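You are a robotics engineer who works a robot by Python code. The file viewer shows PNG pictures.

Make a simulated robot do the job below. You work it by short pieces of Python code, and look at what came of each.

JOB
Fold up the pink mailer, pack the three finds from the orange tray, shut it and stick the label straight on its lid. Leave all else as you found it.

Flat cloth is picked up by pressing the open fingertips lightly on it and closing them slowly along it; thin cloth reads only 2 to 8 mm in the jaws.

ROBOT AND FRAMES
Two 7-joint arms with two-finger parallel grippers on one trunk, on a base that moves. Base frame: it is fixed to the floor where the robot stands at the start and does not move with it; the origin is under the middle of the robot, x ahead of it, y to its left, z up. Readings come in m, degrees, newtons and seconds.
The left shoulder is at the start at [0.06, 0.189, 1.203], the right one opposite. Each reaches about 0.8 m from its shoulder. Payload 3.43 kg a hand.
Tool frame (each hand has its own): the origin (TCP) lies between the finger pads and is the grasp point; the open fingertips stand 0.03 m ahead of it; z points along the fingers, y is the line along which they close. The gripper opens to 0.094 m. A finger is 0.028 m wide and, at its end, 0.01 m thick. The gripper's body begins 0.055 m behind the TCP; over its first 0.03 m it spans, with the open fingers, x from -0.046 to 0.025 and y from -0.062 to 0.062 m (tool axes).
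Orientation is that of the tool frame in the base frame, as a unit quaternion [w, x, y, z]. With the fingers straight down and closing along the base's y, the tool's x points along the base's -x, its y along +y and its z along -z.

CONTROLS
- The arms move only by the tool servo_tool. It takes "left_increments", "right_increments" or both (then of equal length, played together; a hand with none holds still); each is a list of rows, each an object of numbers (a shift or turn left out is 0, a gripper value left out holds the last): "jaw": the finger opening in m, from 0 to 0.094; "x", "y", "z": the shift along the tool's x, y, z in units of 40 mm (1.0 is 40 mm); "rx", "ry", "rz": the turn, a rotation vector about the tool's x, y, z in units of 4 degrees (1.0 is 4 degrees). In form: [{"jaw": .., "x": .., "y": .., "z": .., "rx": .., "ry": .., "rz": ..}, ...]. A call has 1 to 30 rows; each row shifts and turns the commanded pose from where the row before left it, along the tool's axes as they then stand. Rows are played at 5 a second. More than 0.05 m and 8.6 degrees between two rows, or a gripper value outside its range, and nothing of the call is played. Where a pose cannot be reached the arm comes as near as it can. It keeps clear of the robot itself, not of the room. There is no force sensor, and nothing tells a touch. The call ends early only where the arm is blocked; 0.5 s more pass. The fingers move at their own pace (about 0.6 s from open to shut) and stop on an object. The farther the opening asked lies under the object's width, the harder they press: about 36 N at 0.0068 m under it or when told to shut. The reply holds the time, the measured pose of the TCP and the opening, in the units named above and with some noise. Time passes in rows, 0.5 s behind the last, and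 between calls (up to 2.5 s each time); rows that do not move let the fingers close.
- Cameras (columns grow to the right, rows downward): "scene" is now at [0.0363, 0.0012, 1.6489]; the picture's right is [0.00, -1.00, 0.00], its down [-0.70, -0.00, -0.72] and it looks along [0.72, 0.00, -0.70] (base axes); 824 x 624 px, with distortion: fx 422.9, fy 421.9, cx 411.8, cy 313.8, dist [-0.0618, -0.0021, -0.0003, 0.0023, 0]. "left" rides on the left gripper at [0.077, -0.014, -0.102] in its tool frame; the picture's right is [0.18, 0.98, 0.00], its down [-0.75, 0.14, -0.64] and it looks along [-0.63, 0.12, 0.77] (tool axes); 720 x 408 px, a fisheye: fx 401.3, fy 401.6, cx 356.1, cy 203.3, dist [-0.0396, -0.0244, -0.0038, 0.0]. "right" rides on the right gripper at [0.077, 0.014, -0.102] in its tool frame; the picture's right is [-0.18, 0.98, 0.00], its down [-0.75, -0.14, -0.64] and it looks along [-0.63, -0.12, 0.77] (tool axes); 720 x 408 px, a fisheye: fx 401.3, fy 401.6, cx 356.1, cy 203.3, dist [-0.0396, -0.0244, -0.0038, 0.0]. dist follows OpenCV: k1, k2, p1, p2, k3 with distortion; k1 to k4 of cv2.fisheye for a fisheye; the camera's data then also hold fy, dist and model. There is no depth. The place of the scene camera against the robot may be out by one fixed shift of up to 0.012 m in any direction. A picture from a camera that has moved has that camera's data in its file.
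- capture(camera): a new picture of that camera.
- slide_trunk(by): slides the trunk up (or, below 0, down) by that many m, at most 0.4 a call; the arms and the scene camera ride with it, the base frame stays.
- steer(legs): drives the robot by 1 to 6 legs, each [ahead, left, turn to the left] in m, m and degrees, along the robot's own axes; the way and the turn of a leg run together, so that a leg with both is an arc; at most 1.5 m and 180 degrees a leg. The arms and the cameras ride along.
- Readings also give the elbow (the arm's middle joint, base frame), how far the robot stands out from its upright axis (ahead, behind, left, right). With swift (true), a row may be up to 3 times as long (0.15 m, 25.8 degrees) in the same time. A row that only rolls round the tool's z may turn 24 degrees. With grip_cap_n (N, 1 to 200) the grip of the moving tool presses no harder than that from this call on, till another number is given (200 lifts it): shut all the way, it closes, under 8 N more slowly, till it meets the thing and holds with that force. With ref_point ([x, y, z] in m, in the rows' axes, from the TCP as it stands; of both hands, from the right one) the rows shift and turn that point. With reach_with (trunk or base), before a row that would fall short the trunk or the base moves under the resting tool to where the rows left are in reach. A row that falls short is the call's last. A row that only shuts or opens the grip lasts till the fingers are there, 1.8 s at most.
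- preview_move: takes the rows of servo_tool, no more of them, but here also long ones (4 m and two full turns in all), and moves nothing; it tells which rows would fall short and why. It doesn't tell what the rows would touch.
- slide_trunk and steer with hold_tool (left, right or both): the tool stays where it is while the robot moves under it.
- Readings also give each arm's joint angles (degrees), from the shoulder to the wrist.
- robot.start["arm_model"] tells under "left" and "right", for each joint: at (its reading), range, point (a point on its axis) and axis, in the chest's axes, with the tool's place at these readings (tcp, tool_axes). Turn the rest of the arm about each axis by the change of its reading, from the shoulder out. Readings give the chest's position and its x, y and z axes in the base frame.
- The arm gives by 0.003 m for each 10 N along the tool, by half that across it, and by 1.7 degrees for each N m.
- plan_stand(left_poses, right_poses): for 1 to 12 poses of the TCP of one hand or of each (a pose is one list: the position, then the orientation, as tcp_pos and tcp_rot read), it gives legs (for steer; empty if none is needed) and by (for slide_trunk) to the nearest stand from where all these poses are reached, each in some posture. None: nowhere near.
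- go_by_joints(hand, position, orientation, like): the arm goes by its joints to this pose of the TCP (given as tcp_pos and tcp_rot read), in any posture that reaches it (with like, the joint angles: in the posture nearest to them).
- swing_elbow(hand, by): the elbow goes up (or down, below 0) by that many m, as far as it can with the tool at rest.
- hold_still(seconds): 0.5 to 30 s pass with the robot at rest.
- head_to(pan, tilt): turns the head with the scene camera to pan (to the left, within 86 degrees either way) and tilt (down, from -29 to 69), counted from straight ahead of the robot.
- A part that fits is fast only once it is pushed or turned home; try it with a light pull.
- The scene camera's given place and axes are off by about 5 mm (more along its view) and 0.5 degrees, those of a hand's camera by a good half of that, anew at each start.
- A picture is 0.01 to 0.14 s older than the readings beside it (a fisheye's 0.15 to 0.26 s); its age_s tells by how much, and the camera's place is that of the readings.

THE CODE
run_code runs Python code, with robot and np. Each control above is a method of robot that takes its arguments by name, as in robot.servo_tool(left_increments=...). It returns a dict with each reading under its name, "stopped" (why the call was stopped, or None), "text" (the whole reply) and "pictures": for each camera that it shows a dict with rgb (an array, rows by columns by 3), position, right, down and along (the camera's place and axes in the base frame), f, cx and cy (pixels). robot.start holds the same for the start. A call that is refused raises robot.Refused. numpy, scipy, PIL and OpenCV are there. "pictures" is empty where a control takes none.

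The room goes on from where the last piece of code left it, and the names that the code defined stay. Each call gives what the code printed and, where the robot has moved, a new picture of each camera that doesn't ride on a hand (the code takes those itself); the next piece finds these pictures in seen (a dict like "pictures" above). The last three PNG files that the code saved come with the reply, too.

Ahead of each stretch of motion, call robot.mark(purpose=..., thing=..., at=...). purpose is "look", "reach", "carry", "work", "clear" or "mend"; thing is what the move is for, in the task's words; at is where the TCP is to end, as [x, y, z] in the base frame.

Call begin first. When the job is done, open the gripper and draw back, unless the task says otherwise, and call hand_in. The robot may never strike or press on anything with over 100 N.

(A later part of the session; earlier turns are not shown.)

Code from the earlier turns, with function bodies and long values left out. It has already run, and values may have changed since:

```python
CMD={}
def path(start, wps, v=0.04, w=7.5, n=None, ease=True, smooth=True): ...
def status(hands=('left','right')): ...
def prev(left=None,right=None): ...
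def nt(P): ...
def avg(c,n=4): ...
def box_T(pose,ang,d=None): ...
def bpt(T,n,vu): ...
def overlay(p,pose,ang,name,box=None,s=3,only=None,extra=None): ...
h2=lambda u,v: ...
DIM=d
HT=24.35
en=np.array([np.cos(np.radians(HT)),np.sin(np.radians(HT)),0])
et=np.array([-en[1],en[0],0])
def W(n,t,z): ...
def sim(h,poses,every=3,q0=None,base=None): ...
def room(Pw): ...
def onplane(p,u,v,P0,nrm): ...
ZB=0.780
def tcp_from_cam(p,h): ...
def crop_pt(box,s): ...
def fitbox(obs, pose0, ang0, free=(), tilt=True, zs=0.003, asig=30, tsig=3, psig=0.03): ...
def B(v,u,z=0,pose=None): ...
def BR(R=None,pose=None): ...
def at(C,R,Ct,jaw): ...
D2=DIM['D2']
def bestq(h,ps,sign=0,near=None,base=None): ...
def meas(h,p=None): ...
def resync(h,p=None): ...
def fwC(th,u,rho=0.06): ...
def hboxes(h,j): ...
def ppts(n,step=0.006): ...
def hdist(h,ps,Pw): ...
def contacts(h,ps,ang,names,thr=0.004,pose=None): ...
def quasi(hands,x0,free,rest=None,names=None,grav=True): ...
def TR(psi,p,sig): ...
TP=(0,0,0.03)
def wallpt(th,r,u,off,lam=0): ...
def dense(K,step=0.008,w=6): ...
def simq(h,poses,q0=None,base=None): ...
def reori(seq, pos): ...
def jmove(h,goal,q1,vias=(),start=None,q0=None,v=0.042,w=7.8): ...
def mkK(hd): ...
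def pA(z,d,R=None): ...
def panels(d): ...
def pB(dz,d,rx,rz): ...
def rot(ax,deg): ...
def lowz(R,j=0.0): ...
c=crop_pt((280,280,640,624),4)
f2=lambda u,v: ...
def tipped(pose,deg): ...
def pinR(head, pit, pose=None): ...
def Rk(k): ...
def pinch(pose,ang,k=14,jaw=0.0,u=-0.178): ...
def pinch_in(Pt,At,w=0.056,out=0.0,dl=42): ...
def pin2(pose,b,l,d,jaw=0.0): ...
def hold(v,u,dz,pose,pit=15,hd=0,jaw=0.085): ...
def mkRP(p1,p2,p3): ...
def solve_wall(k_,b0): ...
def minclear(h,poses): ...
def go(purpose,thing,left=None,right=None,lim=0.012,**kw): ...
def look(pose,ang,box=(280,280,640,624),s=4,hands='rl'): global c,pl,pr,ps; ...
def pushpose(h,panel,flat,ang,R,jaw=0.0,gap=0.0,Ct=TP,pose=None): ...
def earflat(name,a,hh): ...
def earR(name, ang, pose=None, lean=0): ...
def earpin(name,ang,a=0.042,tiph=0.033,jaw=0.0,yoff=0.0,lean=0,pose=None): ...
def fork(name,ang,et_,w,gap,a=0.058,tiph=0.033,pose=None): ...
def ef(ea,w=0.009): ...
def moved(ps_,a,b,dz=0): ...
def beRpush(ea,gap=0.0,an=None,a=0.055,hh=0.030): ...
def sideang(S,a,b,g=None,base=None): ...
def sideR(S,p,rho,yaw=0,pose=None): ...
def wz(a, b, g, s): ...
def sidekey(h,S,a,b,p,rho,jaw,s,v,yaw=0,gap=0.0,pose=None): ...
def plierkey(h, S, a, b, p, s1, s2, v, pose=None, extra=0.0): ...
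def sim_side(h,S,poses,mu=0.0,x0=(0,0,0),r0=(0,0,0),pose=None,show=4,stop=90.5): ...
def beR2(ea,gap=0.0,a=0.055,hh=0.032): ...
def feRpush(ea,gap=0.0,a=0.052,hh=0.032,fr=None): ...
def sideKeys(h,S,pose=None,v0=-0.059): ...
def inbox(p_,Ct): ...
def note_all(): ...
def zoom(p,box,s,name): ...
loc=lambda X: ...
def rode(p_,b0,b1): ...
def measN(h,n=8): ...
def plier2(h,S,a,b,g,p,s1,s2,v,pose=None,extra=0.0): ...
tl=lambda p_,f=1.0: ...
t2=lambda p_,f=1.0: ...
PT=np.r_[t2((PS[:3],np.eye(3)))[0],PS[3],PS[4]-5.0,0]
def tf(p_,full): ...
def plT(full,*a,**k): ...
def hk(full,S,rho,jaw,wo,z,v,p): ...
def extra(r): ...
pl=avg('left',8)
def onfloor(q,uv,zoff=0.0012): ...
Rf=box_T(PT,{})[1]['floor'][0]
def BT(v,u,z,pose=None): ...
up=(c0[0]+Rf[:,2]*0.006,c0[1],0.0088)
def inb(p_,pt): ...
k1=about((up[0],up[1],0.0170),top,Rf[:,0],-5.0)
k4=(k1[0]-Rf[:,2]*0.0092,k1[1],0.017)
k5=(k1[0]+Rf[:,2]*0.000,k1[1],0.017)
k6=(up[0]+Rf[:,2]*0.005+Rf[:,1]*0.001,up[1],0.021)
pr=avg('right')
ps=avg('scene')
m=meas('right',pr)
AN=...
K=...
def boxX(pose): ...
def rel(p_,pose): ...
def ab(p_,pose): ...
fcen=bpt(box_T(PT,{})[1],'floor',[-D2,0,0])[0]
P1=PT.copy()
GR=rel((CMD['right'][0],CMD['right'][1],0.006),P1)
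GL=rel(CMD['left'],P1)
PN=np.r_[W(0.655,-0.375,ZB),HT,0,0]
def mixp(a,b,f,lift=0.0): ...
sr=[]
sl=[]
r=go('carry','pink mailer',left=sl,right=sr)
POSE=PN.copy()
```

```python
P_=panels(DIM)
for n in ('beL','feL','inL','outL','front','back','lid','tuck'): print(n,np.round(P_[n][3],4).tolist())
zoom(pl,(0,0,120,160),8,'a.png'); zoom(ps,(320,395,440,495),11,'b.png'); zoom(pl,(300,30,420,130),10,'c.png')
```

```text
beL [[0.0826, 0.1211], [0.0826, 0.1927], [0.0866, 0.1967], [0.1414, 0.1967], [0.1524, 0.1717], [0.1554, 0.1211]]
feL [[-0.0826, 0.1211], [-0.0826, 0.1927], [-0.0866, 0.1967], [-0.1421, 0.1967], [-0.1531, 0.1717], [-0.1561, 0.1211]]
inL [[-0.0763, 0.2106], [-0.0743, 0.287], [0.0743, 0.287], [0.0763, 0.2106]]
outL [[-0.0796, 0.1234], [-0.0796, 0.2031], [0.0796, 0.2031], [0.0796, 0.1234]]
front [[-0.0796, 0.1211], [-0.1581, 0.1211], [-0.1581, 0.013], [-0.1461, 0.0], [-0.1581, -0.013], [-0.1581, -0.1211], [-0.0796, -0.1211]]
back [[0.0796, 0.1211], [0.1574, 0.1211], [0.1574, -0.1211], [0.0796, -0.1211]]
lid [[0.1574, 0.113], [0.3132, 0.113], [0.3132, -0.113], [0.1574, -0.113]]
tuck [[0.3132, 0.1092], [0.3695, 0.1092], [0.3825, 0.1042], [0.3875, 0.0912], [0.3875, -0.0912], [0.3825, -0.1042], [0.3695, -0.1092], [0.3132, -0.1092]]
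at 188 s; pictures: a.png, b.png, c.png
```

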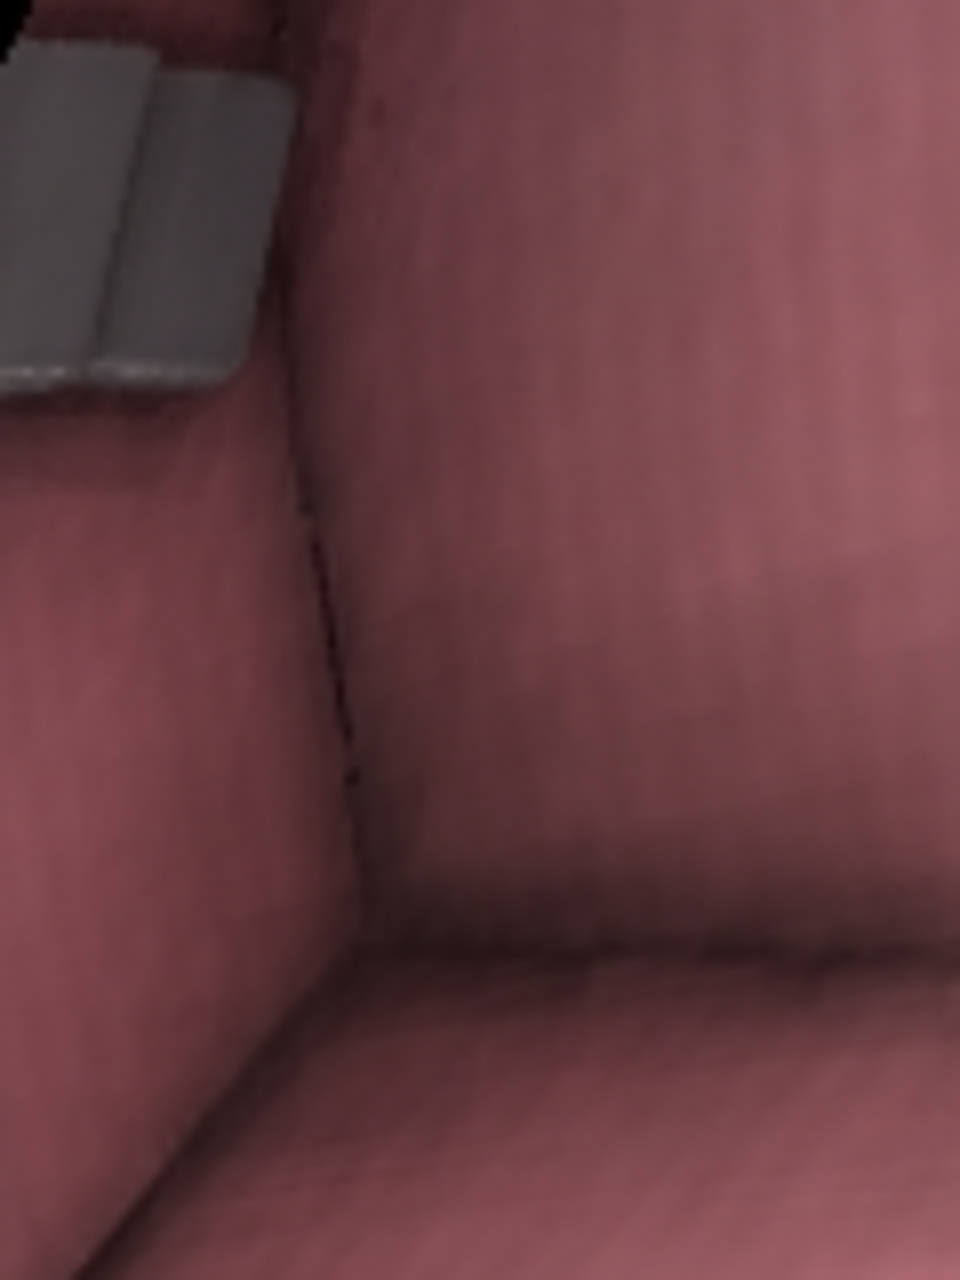

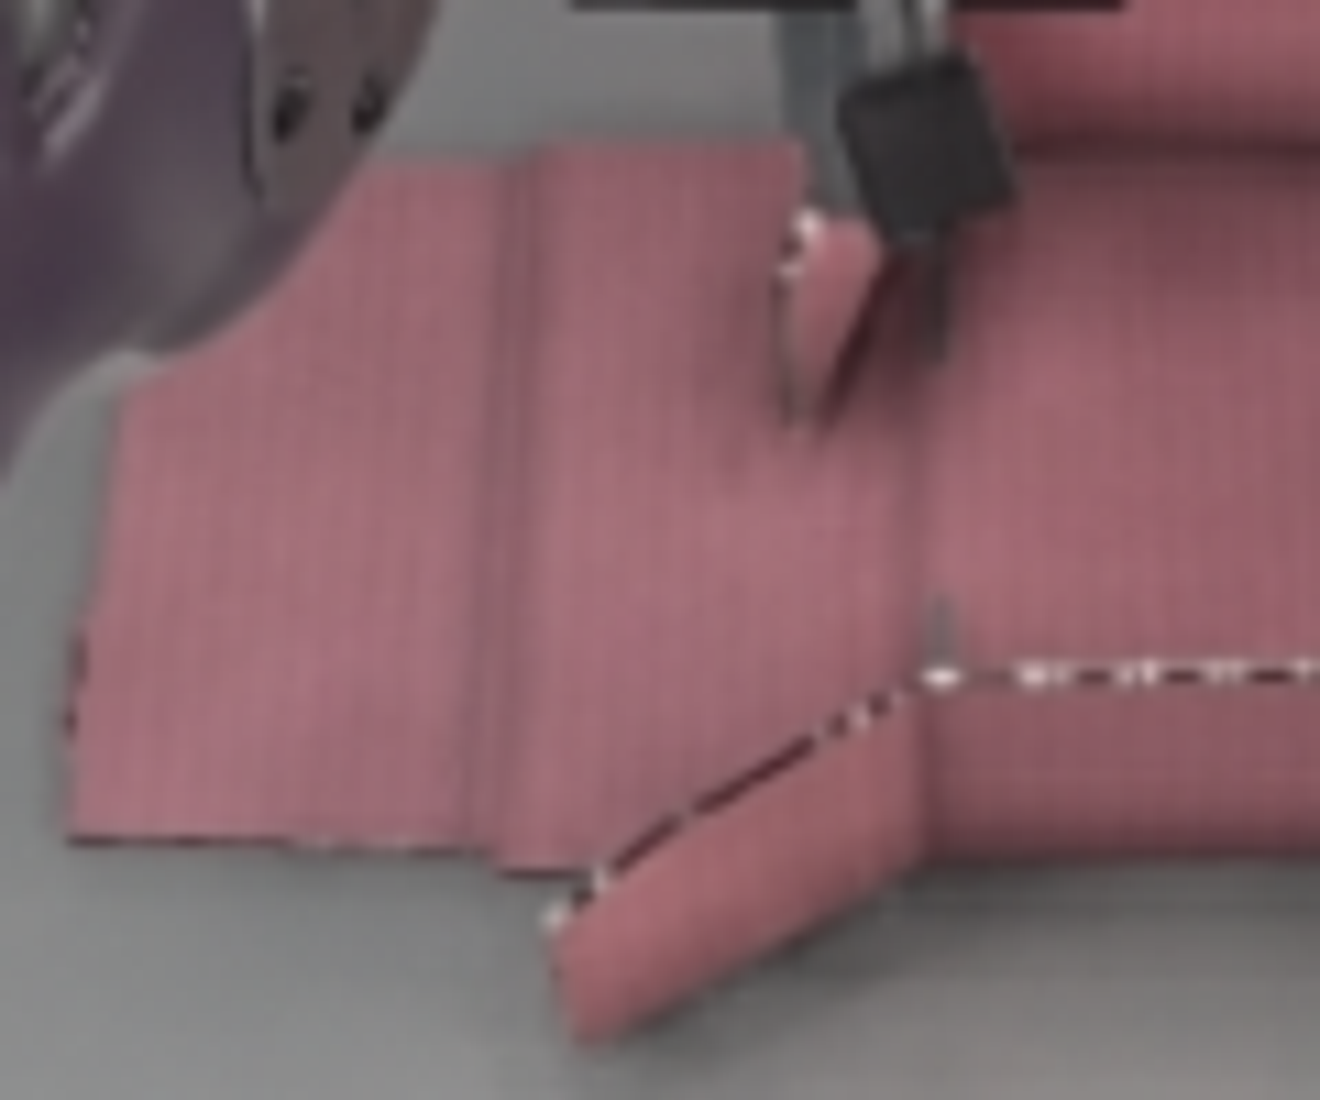

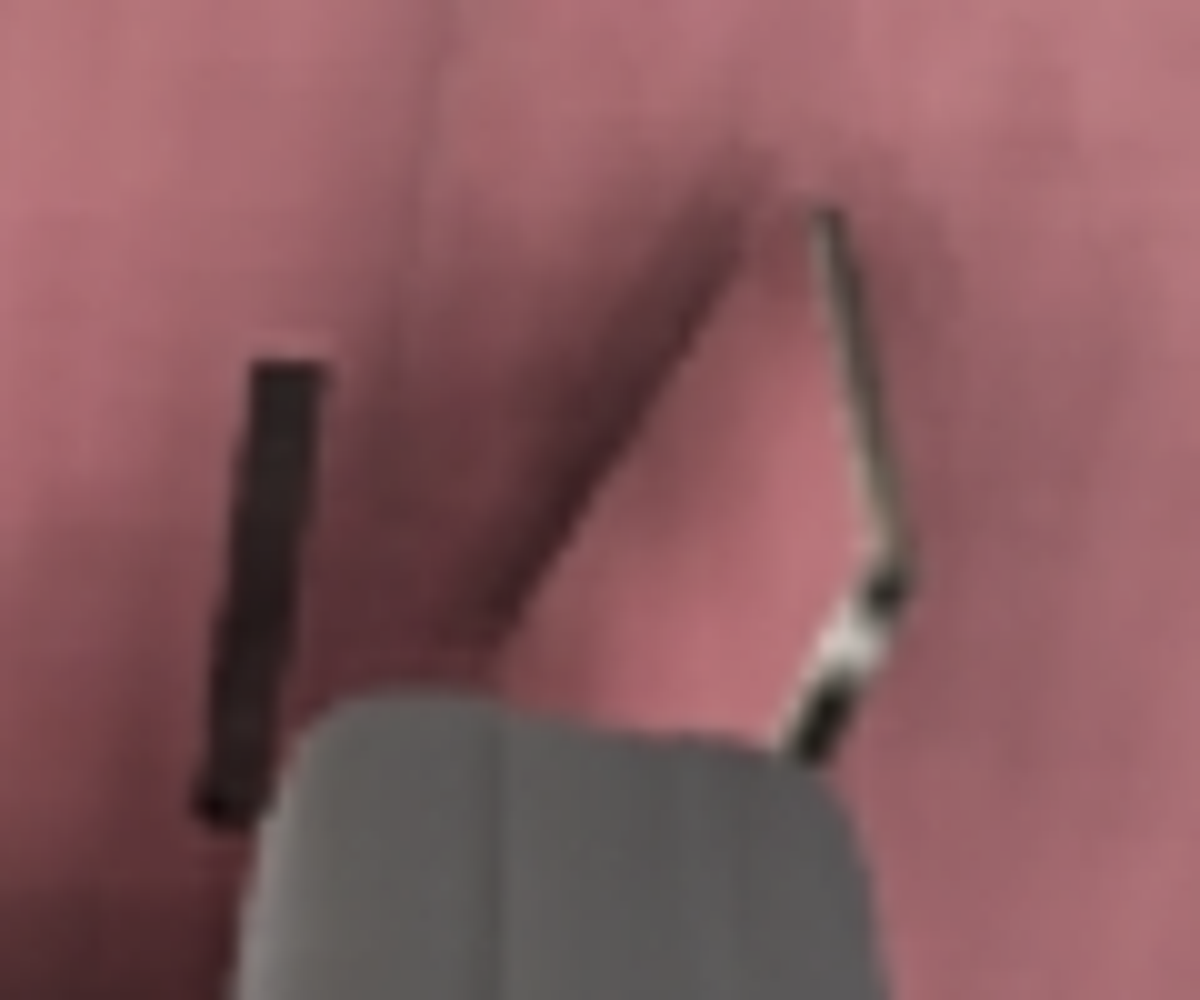

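```python
b_=crop_pt((320,395,440,495),11); c_=crop_pt((300,30,420,130),10); a_=crop_pt((0,0,120,160),8)
obs=[(ps,'inL',1,b_(68,835)),(ps,'outL',1,b_(497,872)),(ps,'outL',2,b_(540,140)),(ps,'feL',3,b_(552,918)),(ps,'feL',2,b_(585,1045)),(ps,'front',1,b_(925,677)),(ps,'front',0,b_(922,858)),(ps,'beL',3,b_(790,268)),
(ps,'front',3,c(698,833)),(ps,'lid',2,c(868,272)),(ps,'dustR',4,c(995,322)),(ps,'back',2,c(888,555)),
(pl,'inL',2,h2(1091,332)),(pl,'outL',2,h2(882,314)),(pl,'beL',3,c_(888,565)),(pl,'beL',2,c_(822,205)),(pl,'back',('l',1,2),h2(300,380)),(pl,'floor',[D2-0.0012,-0.1147],a_(355,945)),
(pr,'front',5,h2(640,457)),(pr,'front',('l',4,5),h2(1300,361)),(pr,'outR',1,h2(603,470))]
PS,AF=fitbox(obs,POSE,AN,free=('front','feL','beL','back','lid','dustR','outL'),tilt=True,zs=0.003,tsig=2,asig=10); print(PS)
overlay(ps,PS,AF,'s.png',(290,250,650,594),4); overlay(pl,PS,AF,'l.png',None,2)
```

```text
[[-1.0, -0.5], [-1.1, -1.8], [-0.0, 0.0], [-0.5, 0.4], [-1.3, 0.6], [-2.1, -2.2], [-0.9, -1.1], [-0.0, 1.5], [-1.5, -1.5], [0.4, -0.4], [0.1, -0.4], [-0.1, -1.2], [-4.4, 0.6], [0.8, -0.5], [0.9, -0.7], [-0.3, -0.4], [7.2, 0.0], [4.6, -1.0], [0.1, 0.5], [-1.4, 0.0], [-0.9, 0.3]]
nt [ 0.6627 -0.3737  0.7795] skew -0.7 tilt [-0.6 -0.3] {'front': (90.8, 0.3), 'feL': (-34.7, 1.0), 'beL': (72.1, 0.4), 'back': (90.7, 0.5), 'lid': (-48.1, 2.1), 'dustR': (32.6, 4.8), 'outL': (-1.8, 0.8)}
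[ 0.7578 -0.0672  0.7795 23.6726 -0.6044 -0.2796]
at 188 s; pictures: s.png, l.png
```

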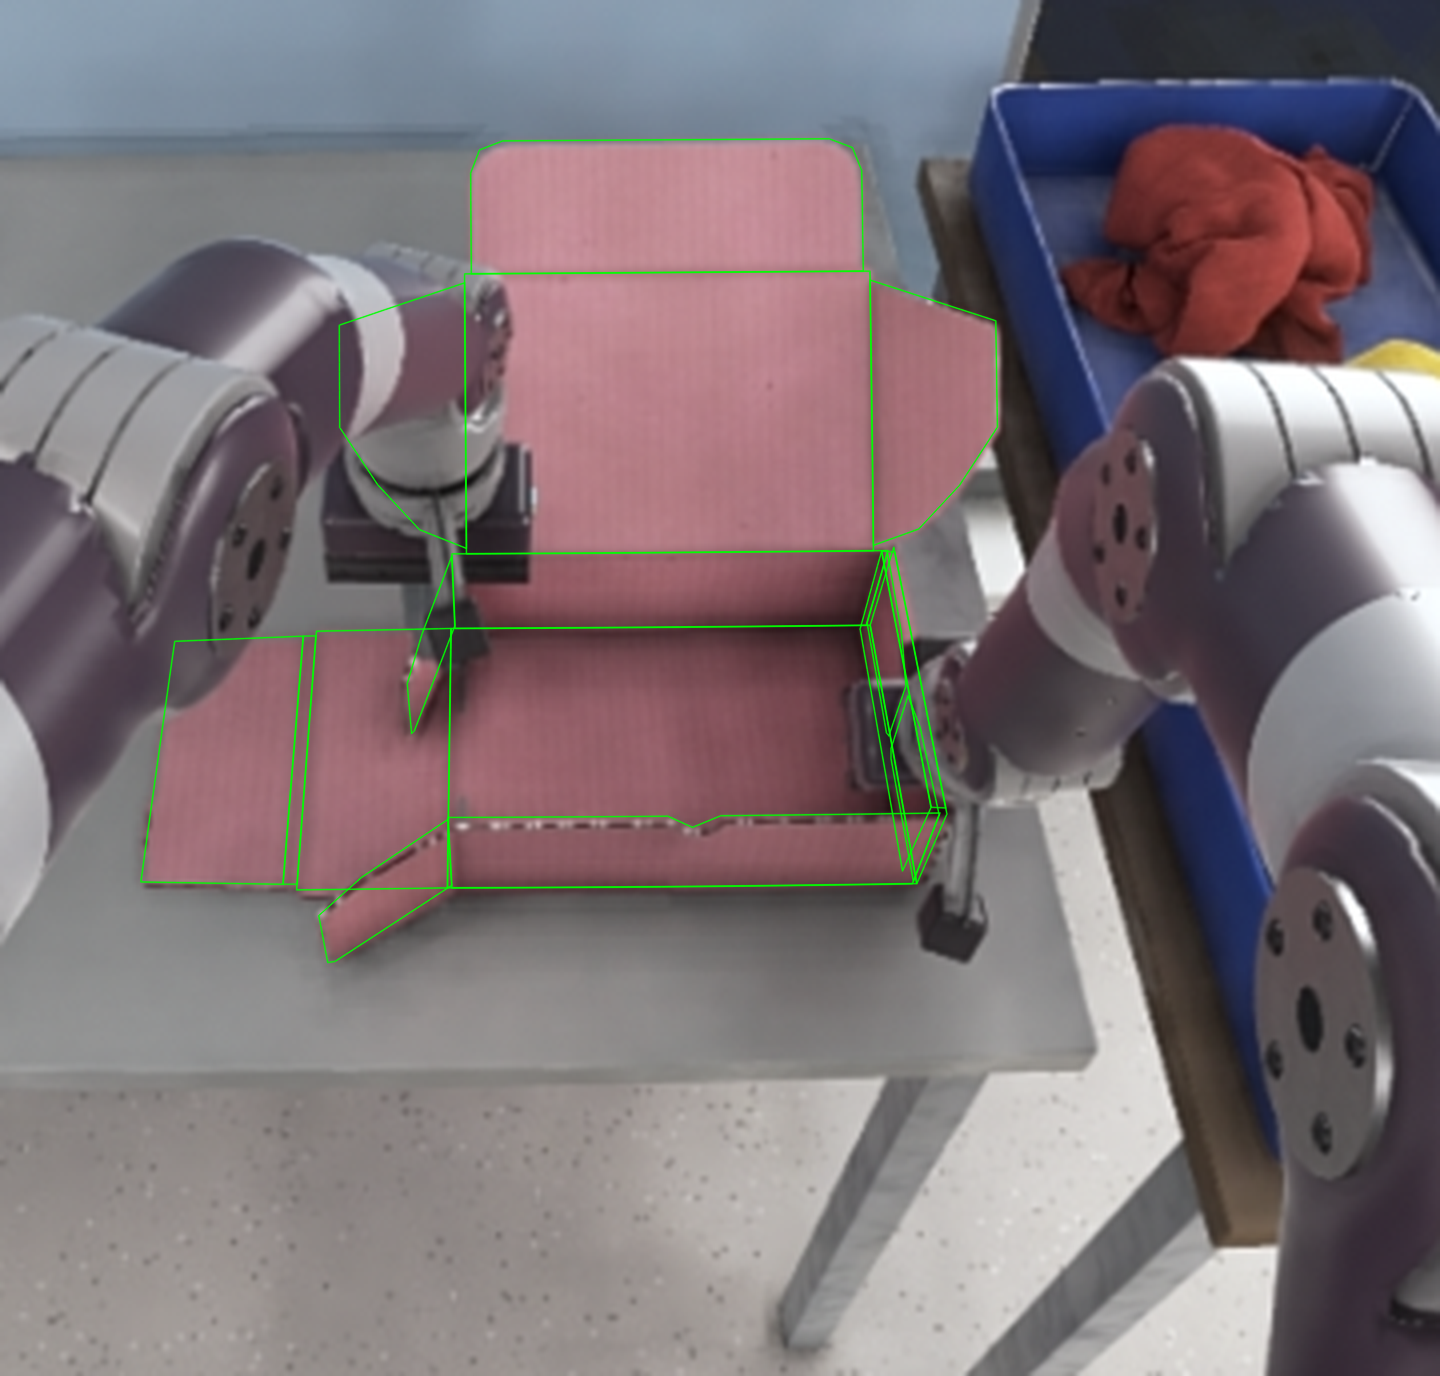

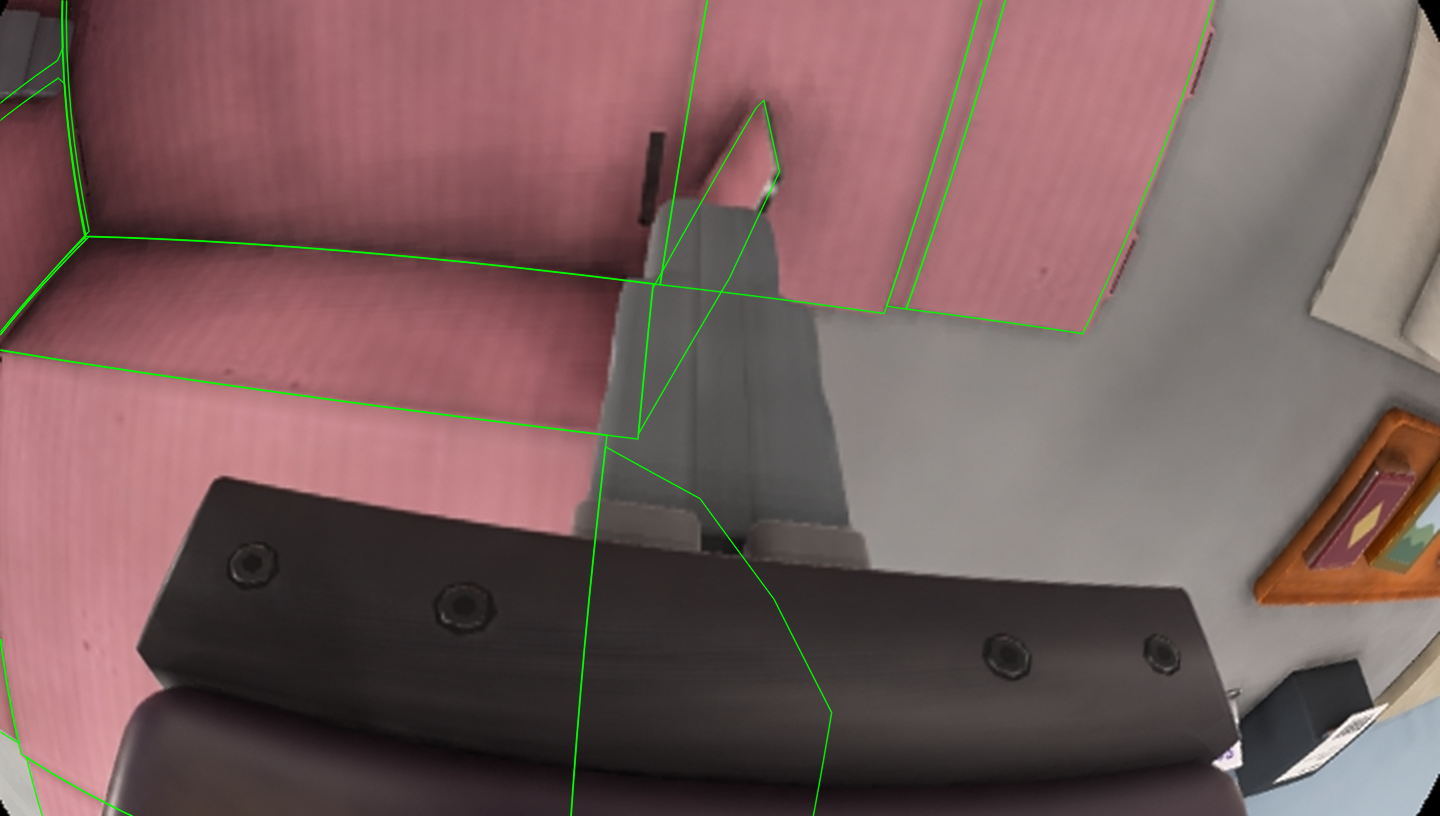

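```python
POSE=np.r_[PS[:2],ZB,PS[3],0,0]; POSE[:3]+=-0.001*en-0.001*et
AN.update(front=90,back=90.3,beL=72,feL=-34.5,outL=0,lid=-48,dustR=32)
def fl(ea,gap=0.0,a=0.052,hh=0.036):
    f=np.clip((ea+34)/208,0,1); R=TR(-20,10-6*f,-12+12*f)
    return pushpose('left','feL',earflat('feL',a,hh),dict(AN,feL=ea),R,gap=gap)
def bl(ea,gap=0.0,a=0.052,hh=0.038):
    f=np.clip((ea-72)/102,0,1); R=TR(-20,8+5*f,-4)
    return pushpose('left','beL',earflat('beL',a,hh),dict(AN,beL=ea),R,gap=gap)
k0=fl(-34.5,0.012)
FK=[(e,fl(e)) for e in (-28,-10,12,36,60,84,108,130,148,162,170,174)]
BK=[(e,bl(e)) for e in (76,95,118,140,157,168,174)]
for e,k_ in FK: print(e,inbox(k_,TP),contacts('left',k_,dict(AN,feL=e),['feL','beL','front','outL'],0.008))
for e,k_ in BK: print(e,inbox(k_,TP),contacts('left',k_,dict(AN,beL=e,feL=81),['feL','beL','back','lid','dustL'],0.012))
above=(k0[0]+[0,0,0.056]+0.006*en,k0[1],0.0)
sl=path(CMD['left'],[above,(k0[0]+[0,0,0.025],k0[1],0.0),k0],v=0.04)
for p_ in sl: print(inbox(p_,TP),contacts('left',p_,AN,['feL','beL','front'],0.012))
sl+=[k_ for e,k_ in FK]
sim('left',sl,4); prev(left=sl); print({k:round(v,3) for k,v in minclear('left',sl).items() if v<0.04})
```

```text
-28 [-0.1199  0.1586  0.036 ] {'feL:tip': 2.8, 'feL:shank': 1.0}
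-10 [-0.1043  0.1695  0.036 ] {'feL:tip': 0.8, 'feL:shank': 2.1}
12 [-0.0829  0.175   0.036 ] {'feL:tip': 0.8, 'feL:shank': 4.0}
36 [-0.0619  0.1726  0.036 ] {'feL:tip': 1.2, 'feL:shank': 1.1}
60 [-0.0438  0.1631  0.036 ] {'feL:tip': 3.8, 'feL:shank': 0.9}
84 [-0.0297  0.1444  0.036 ] {'feL:tip': 6.2, 'feL:shank': 1.0}
108 [-0.0241  0.1236  0.036 ] {'feL:tip': 6.5, 'feL:shank': 0.8}
130 [-0.0249  0.1053  0.036 ] {'feL:tip': 6.1, 'feL:shank': 0.8}
148 [-0.0325  0.0892  0.036 ] {'feL:tip': 5.1, 'feL:shank': 0.8}
162 [-0.044  0.078  0.036] {'feL:tip': 2.7, 'feL:shank': 0.7}
170 [-0.0513  0.0733  0.036 ] {'feL:tip': 2.7, 'feL:shank': 1.0}
174 [-0.0557  0.0713  0.036 ] {'feL:tip': 1.8, 'feL:shank': 1.1, 'front:shank': 7.0}
76 [0.0334 0.1516 0.0378] {'beL:tip': 6.4, 'beL:shank': 0.8}
95 [0.0261 0.133  0.0377] {'beL:tip': 5.0, 'beL:shank': 0.7}
118 [0.0252 0.1121 0.0377] {'beL:tip': 3.0, 'beL:shank': 1.2}
140 [0.0337 0.0916 0.0378] {'beL:tip': 1.3, 'beL:shank': 0.8}
157 [0.0448 0.0793 0.0378] {'beL:tip': 1.1, 'beL:shank': 2.8}
168 [0.0539 0.0734 0.0379] {'beL:tip': 0.9, 'beL:shank': 4.5, 'back:tip': 11.2}
174 [0.06   0.0709 0.0379] {'beL:tip': 0.8, 'beL:shank': 5.0, 'back:tip': 5.4, 'back:shank': 9.6}
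[-0.0186  0.1333  0.1019] {}
[-0.0625  0.1394  0.1009] {}
[-0.0963  0.1436  0.0989] {}
[-0.1191  0.1459  0.0956] {}
[-0.1311  0.1462  0.0879] {}
[-0.135   0.1461  0.0512] {}
[-0.135   0.1461  0.036 ] {}
0 [ 0.644 -0.241  0.912] [-20.  35.  54.  49.  -1.  40.  18.] elbow [ 0.44 -0.17  1.3 ] 
4 [ 0.527 -0.225  0.897] [-24.   6.  77.  75.  -3.  12.  14.] elbow [ 0.37 -0.16  1.34] 
8 [ 0.555 -0.202  0.846] [-18.  21.  75.  65.   2.  10.   5.] elbow [ 0.41 -0.15  1.29] 
12 [ 0.63  -0.229  0.846] [-18.  38.  61.  49.   1.  25.  12.] elbow [ 0.45 -0.16  1.26] 
16 [ 0.617 -0.295  0.846] [-27.  43.  56.  45.  -1.  31.  27.] elbow [ 0.44 -0.2   1.25] 
18 [ 0.605 -0.302  0.846] [-29.  42.  57.  46.  -1.  30.  29.] elbow [ 0.43 -0.21  1.25] 
every row is in reach
{('table', 'finger'): 0.037}
at 188 s; pictures: scene
```

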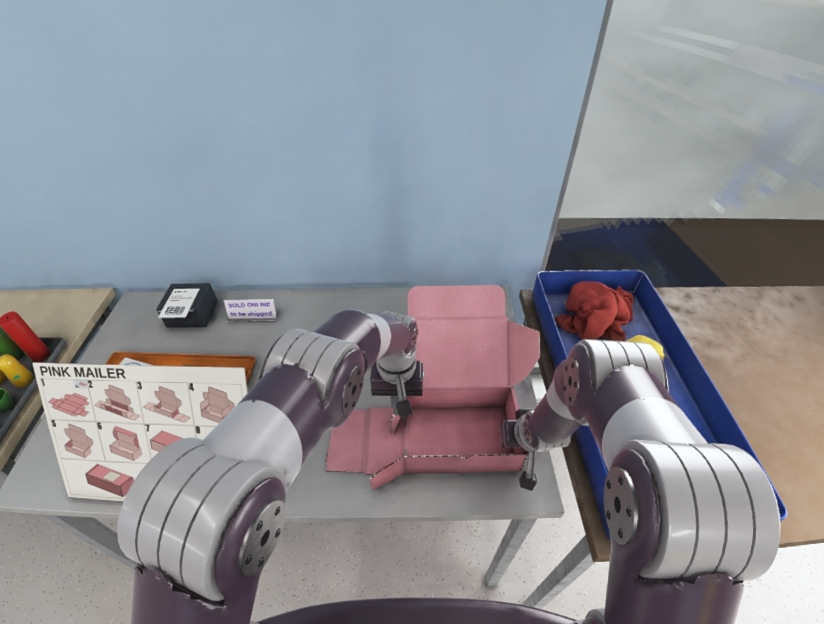

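```python
n0=len(sl)-len(FK)
sl_=sl[:n0]+[k_ for e,k_ in FK[:-1]]
r=go('work','left front ear of the pink mailer',left=sl_)
look(POSE,dict(AN,feL=170),box=(290,250,650,594),hands='l')
```

```text
every row is in reach
t 191.5 rows 18
left pos [ 0.6777 -0.0216  0.8477] err mm [-1.1  0.6  1.8] rot err [-0.3 -0.3 -0.2] jaw 0.0003 q [-28.2, 41.4, 56.2, 48.8, -0.6, 29.0, 28.0]
at 191 s; pictures: scene, s.png, l.png
```

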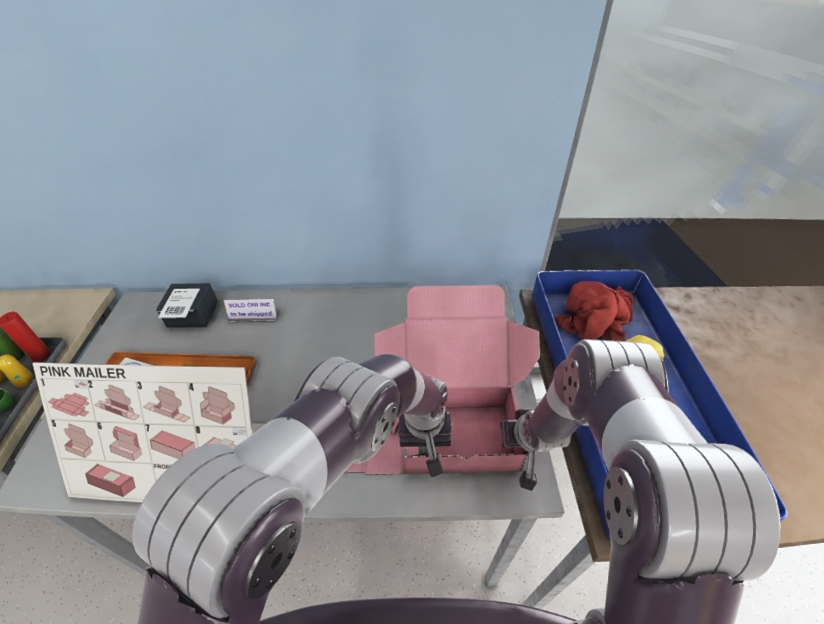

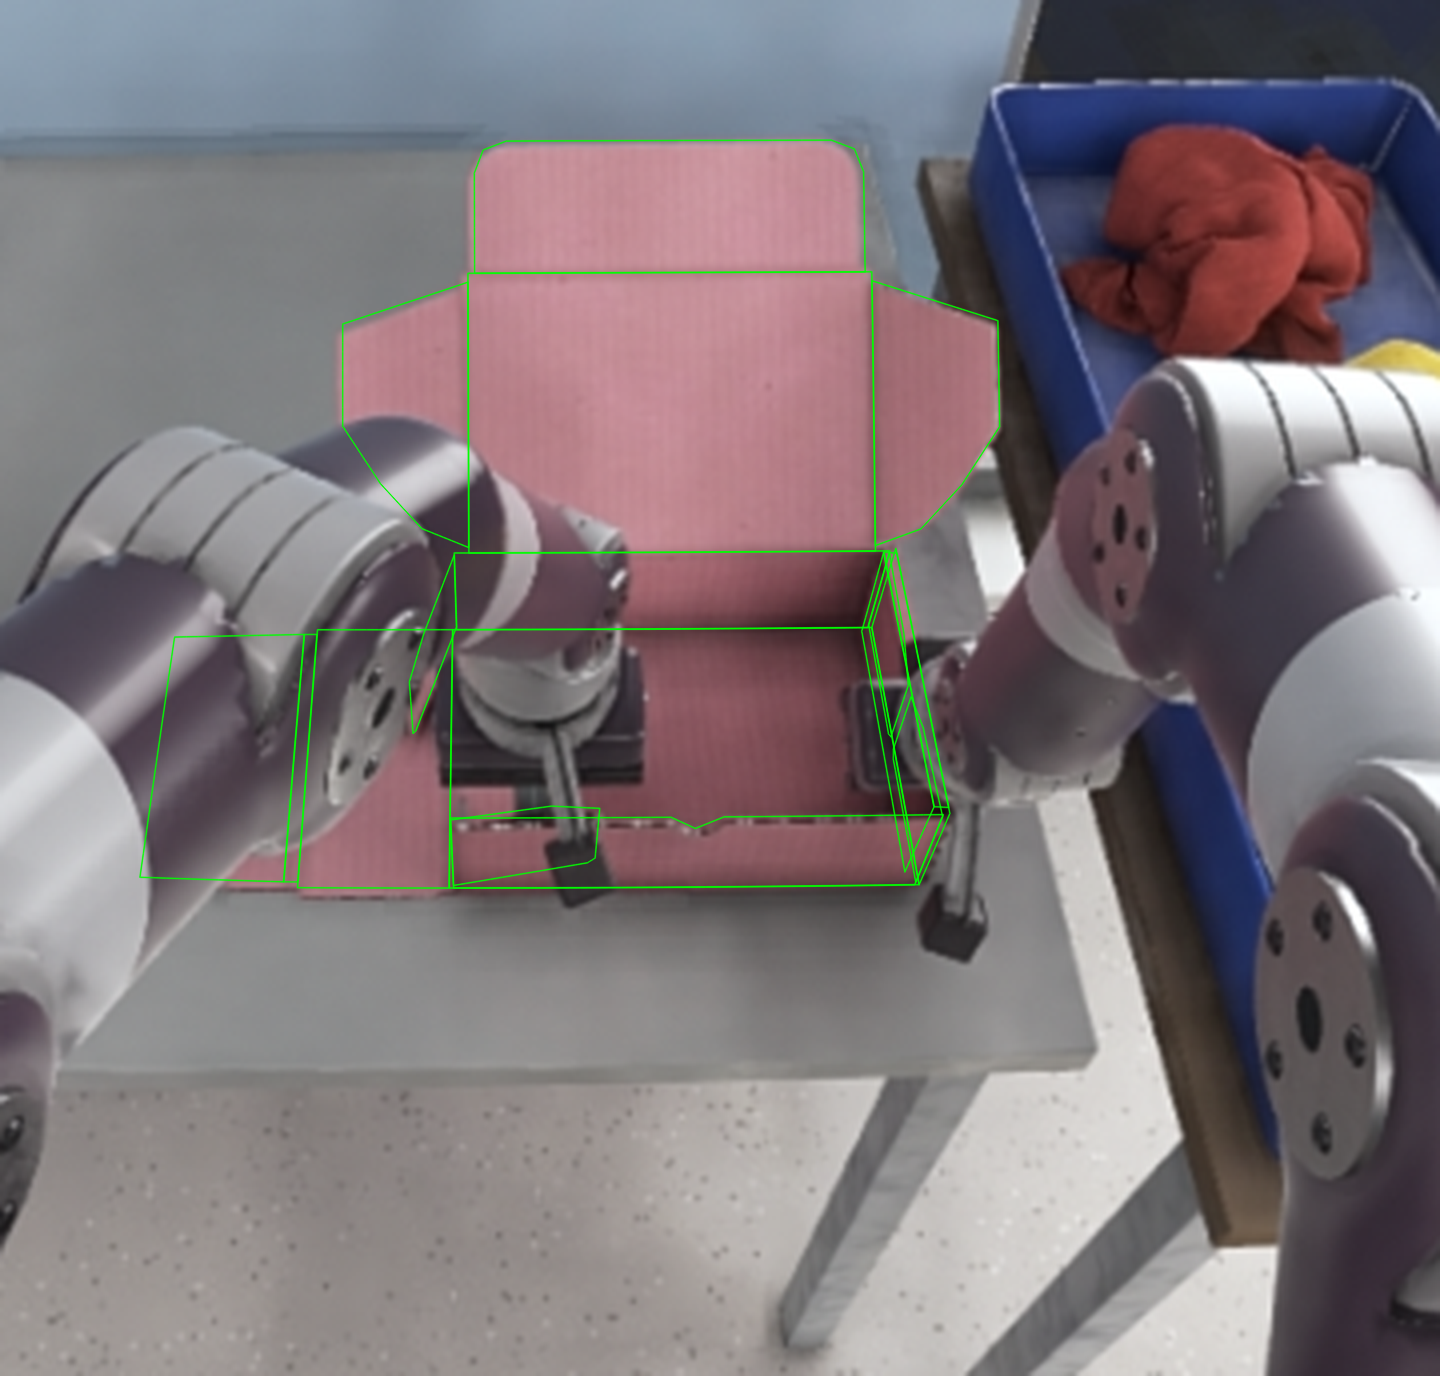

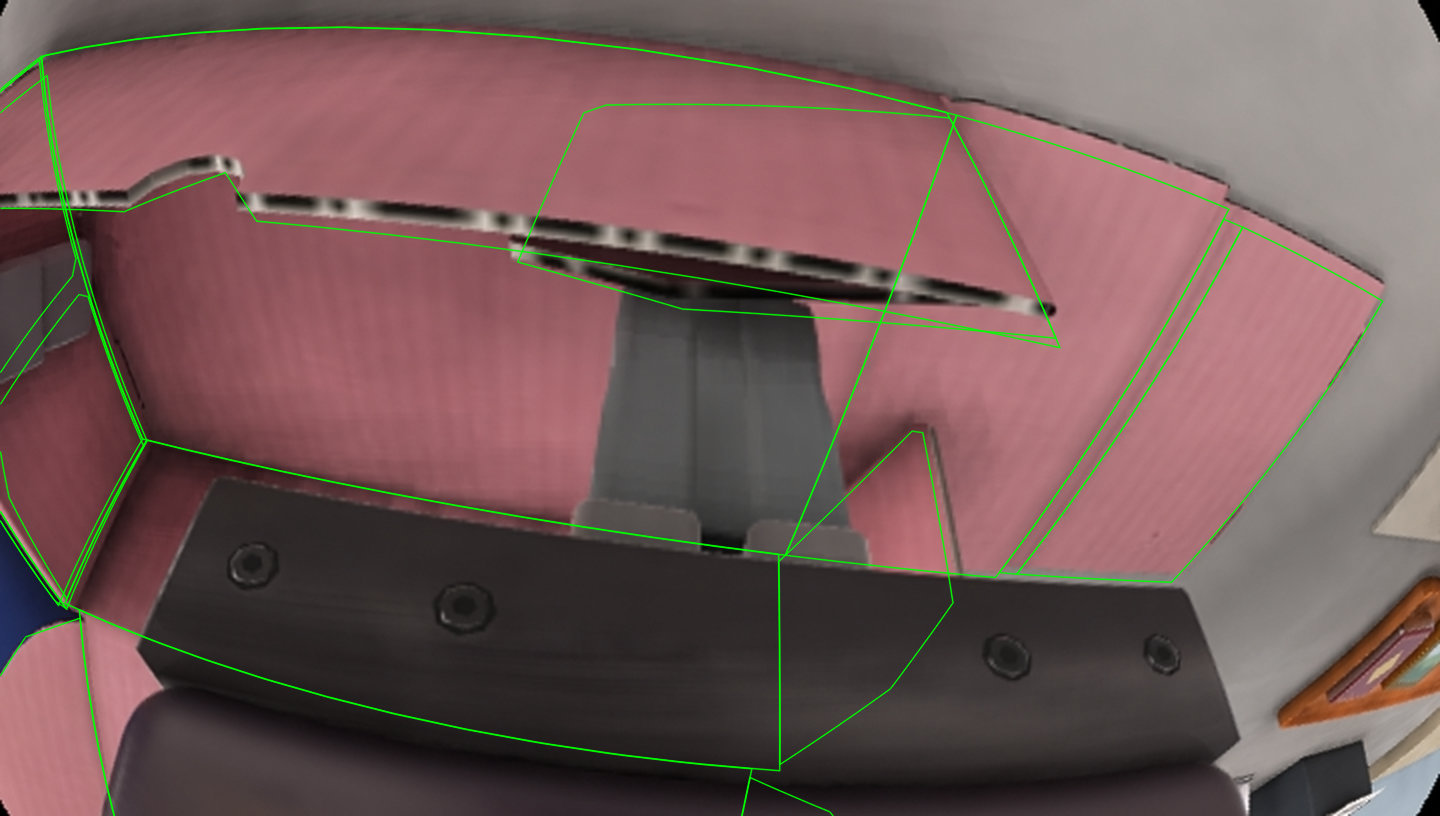

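```python
kf=fl(174); kf=(kf[0]-BR()[:,0]*0.003,kf[1],0.0)
sl=[kf]+[fl(e) for e in (160,135,108,82)]
mid=at(B(-0.002,0.174,0.037),TR(-20,8,-4),TP,0.0)
k_b=bl(72,0.008)
sl+=[fl(66,0.004),mid,k_b]+[k_ for e,k_ in BK[1:]]
for p_ in sl[4:9]: print(inbox(p_,TP),contacts('left',p_,dict(AN,feL=80),['feL','beL'],0.012))
r=go('work','left ears of the pink mailer',left=sl)
look(POSE,dict(AN,feL=81,beL=174),box=(290,250,650,594),hands='l')
```

```text
[-0.0306  0.1462  0.036 ] {'feL:tip': 3.8, 'feL:shank': 0.1}
[-0.0416  0.1637  0.036 ] {}
[-0.002  0.174  0.037] {}
[0.0384 0.1633 0.0378] {'beL:shank': 8.8}
[0.0261 0.133  0.0377] {'beL:tip': -5.9, 'beL:shank': -8.6}
every row is in reach
t 194.6 rows 14
left pos [0.7757 0.0203 0.8519] err mm [-1.4  0.3  4.8] rot err [-0.5  0.4 -0.1] jaw 0.0003 q [-23.0, 58.9, 40.5, 34.8, -0.2, 33.0, 18.8]
at 195 s; pictures: scene, s.png, l.png
```

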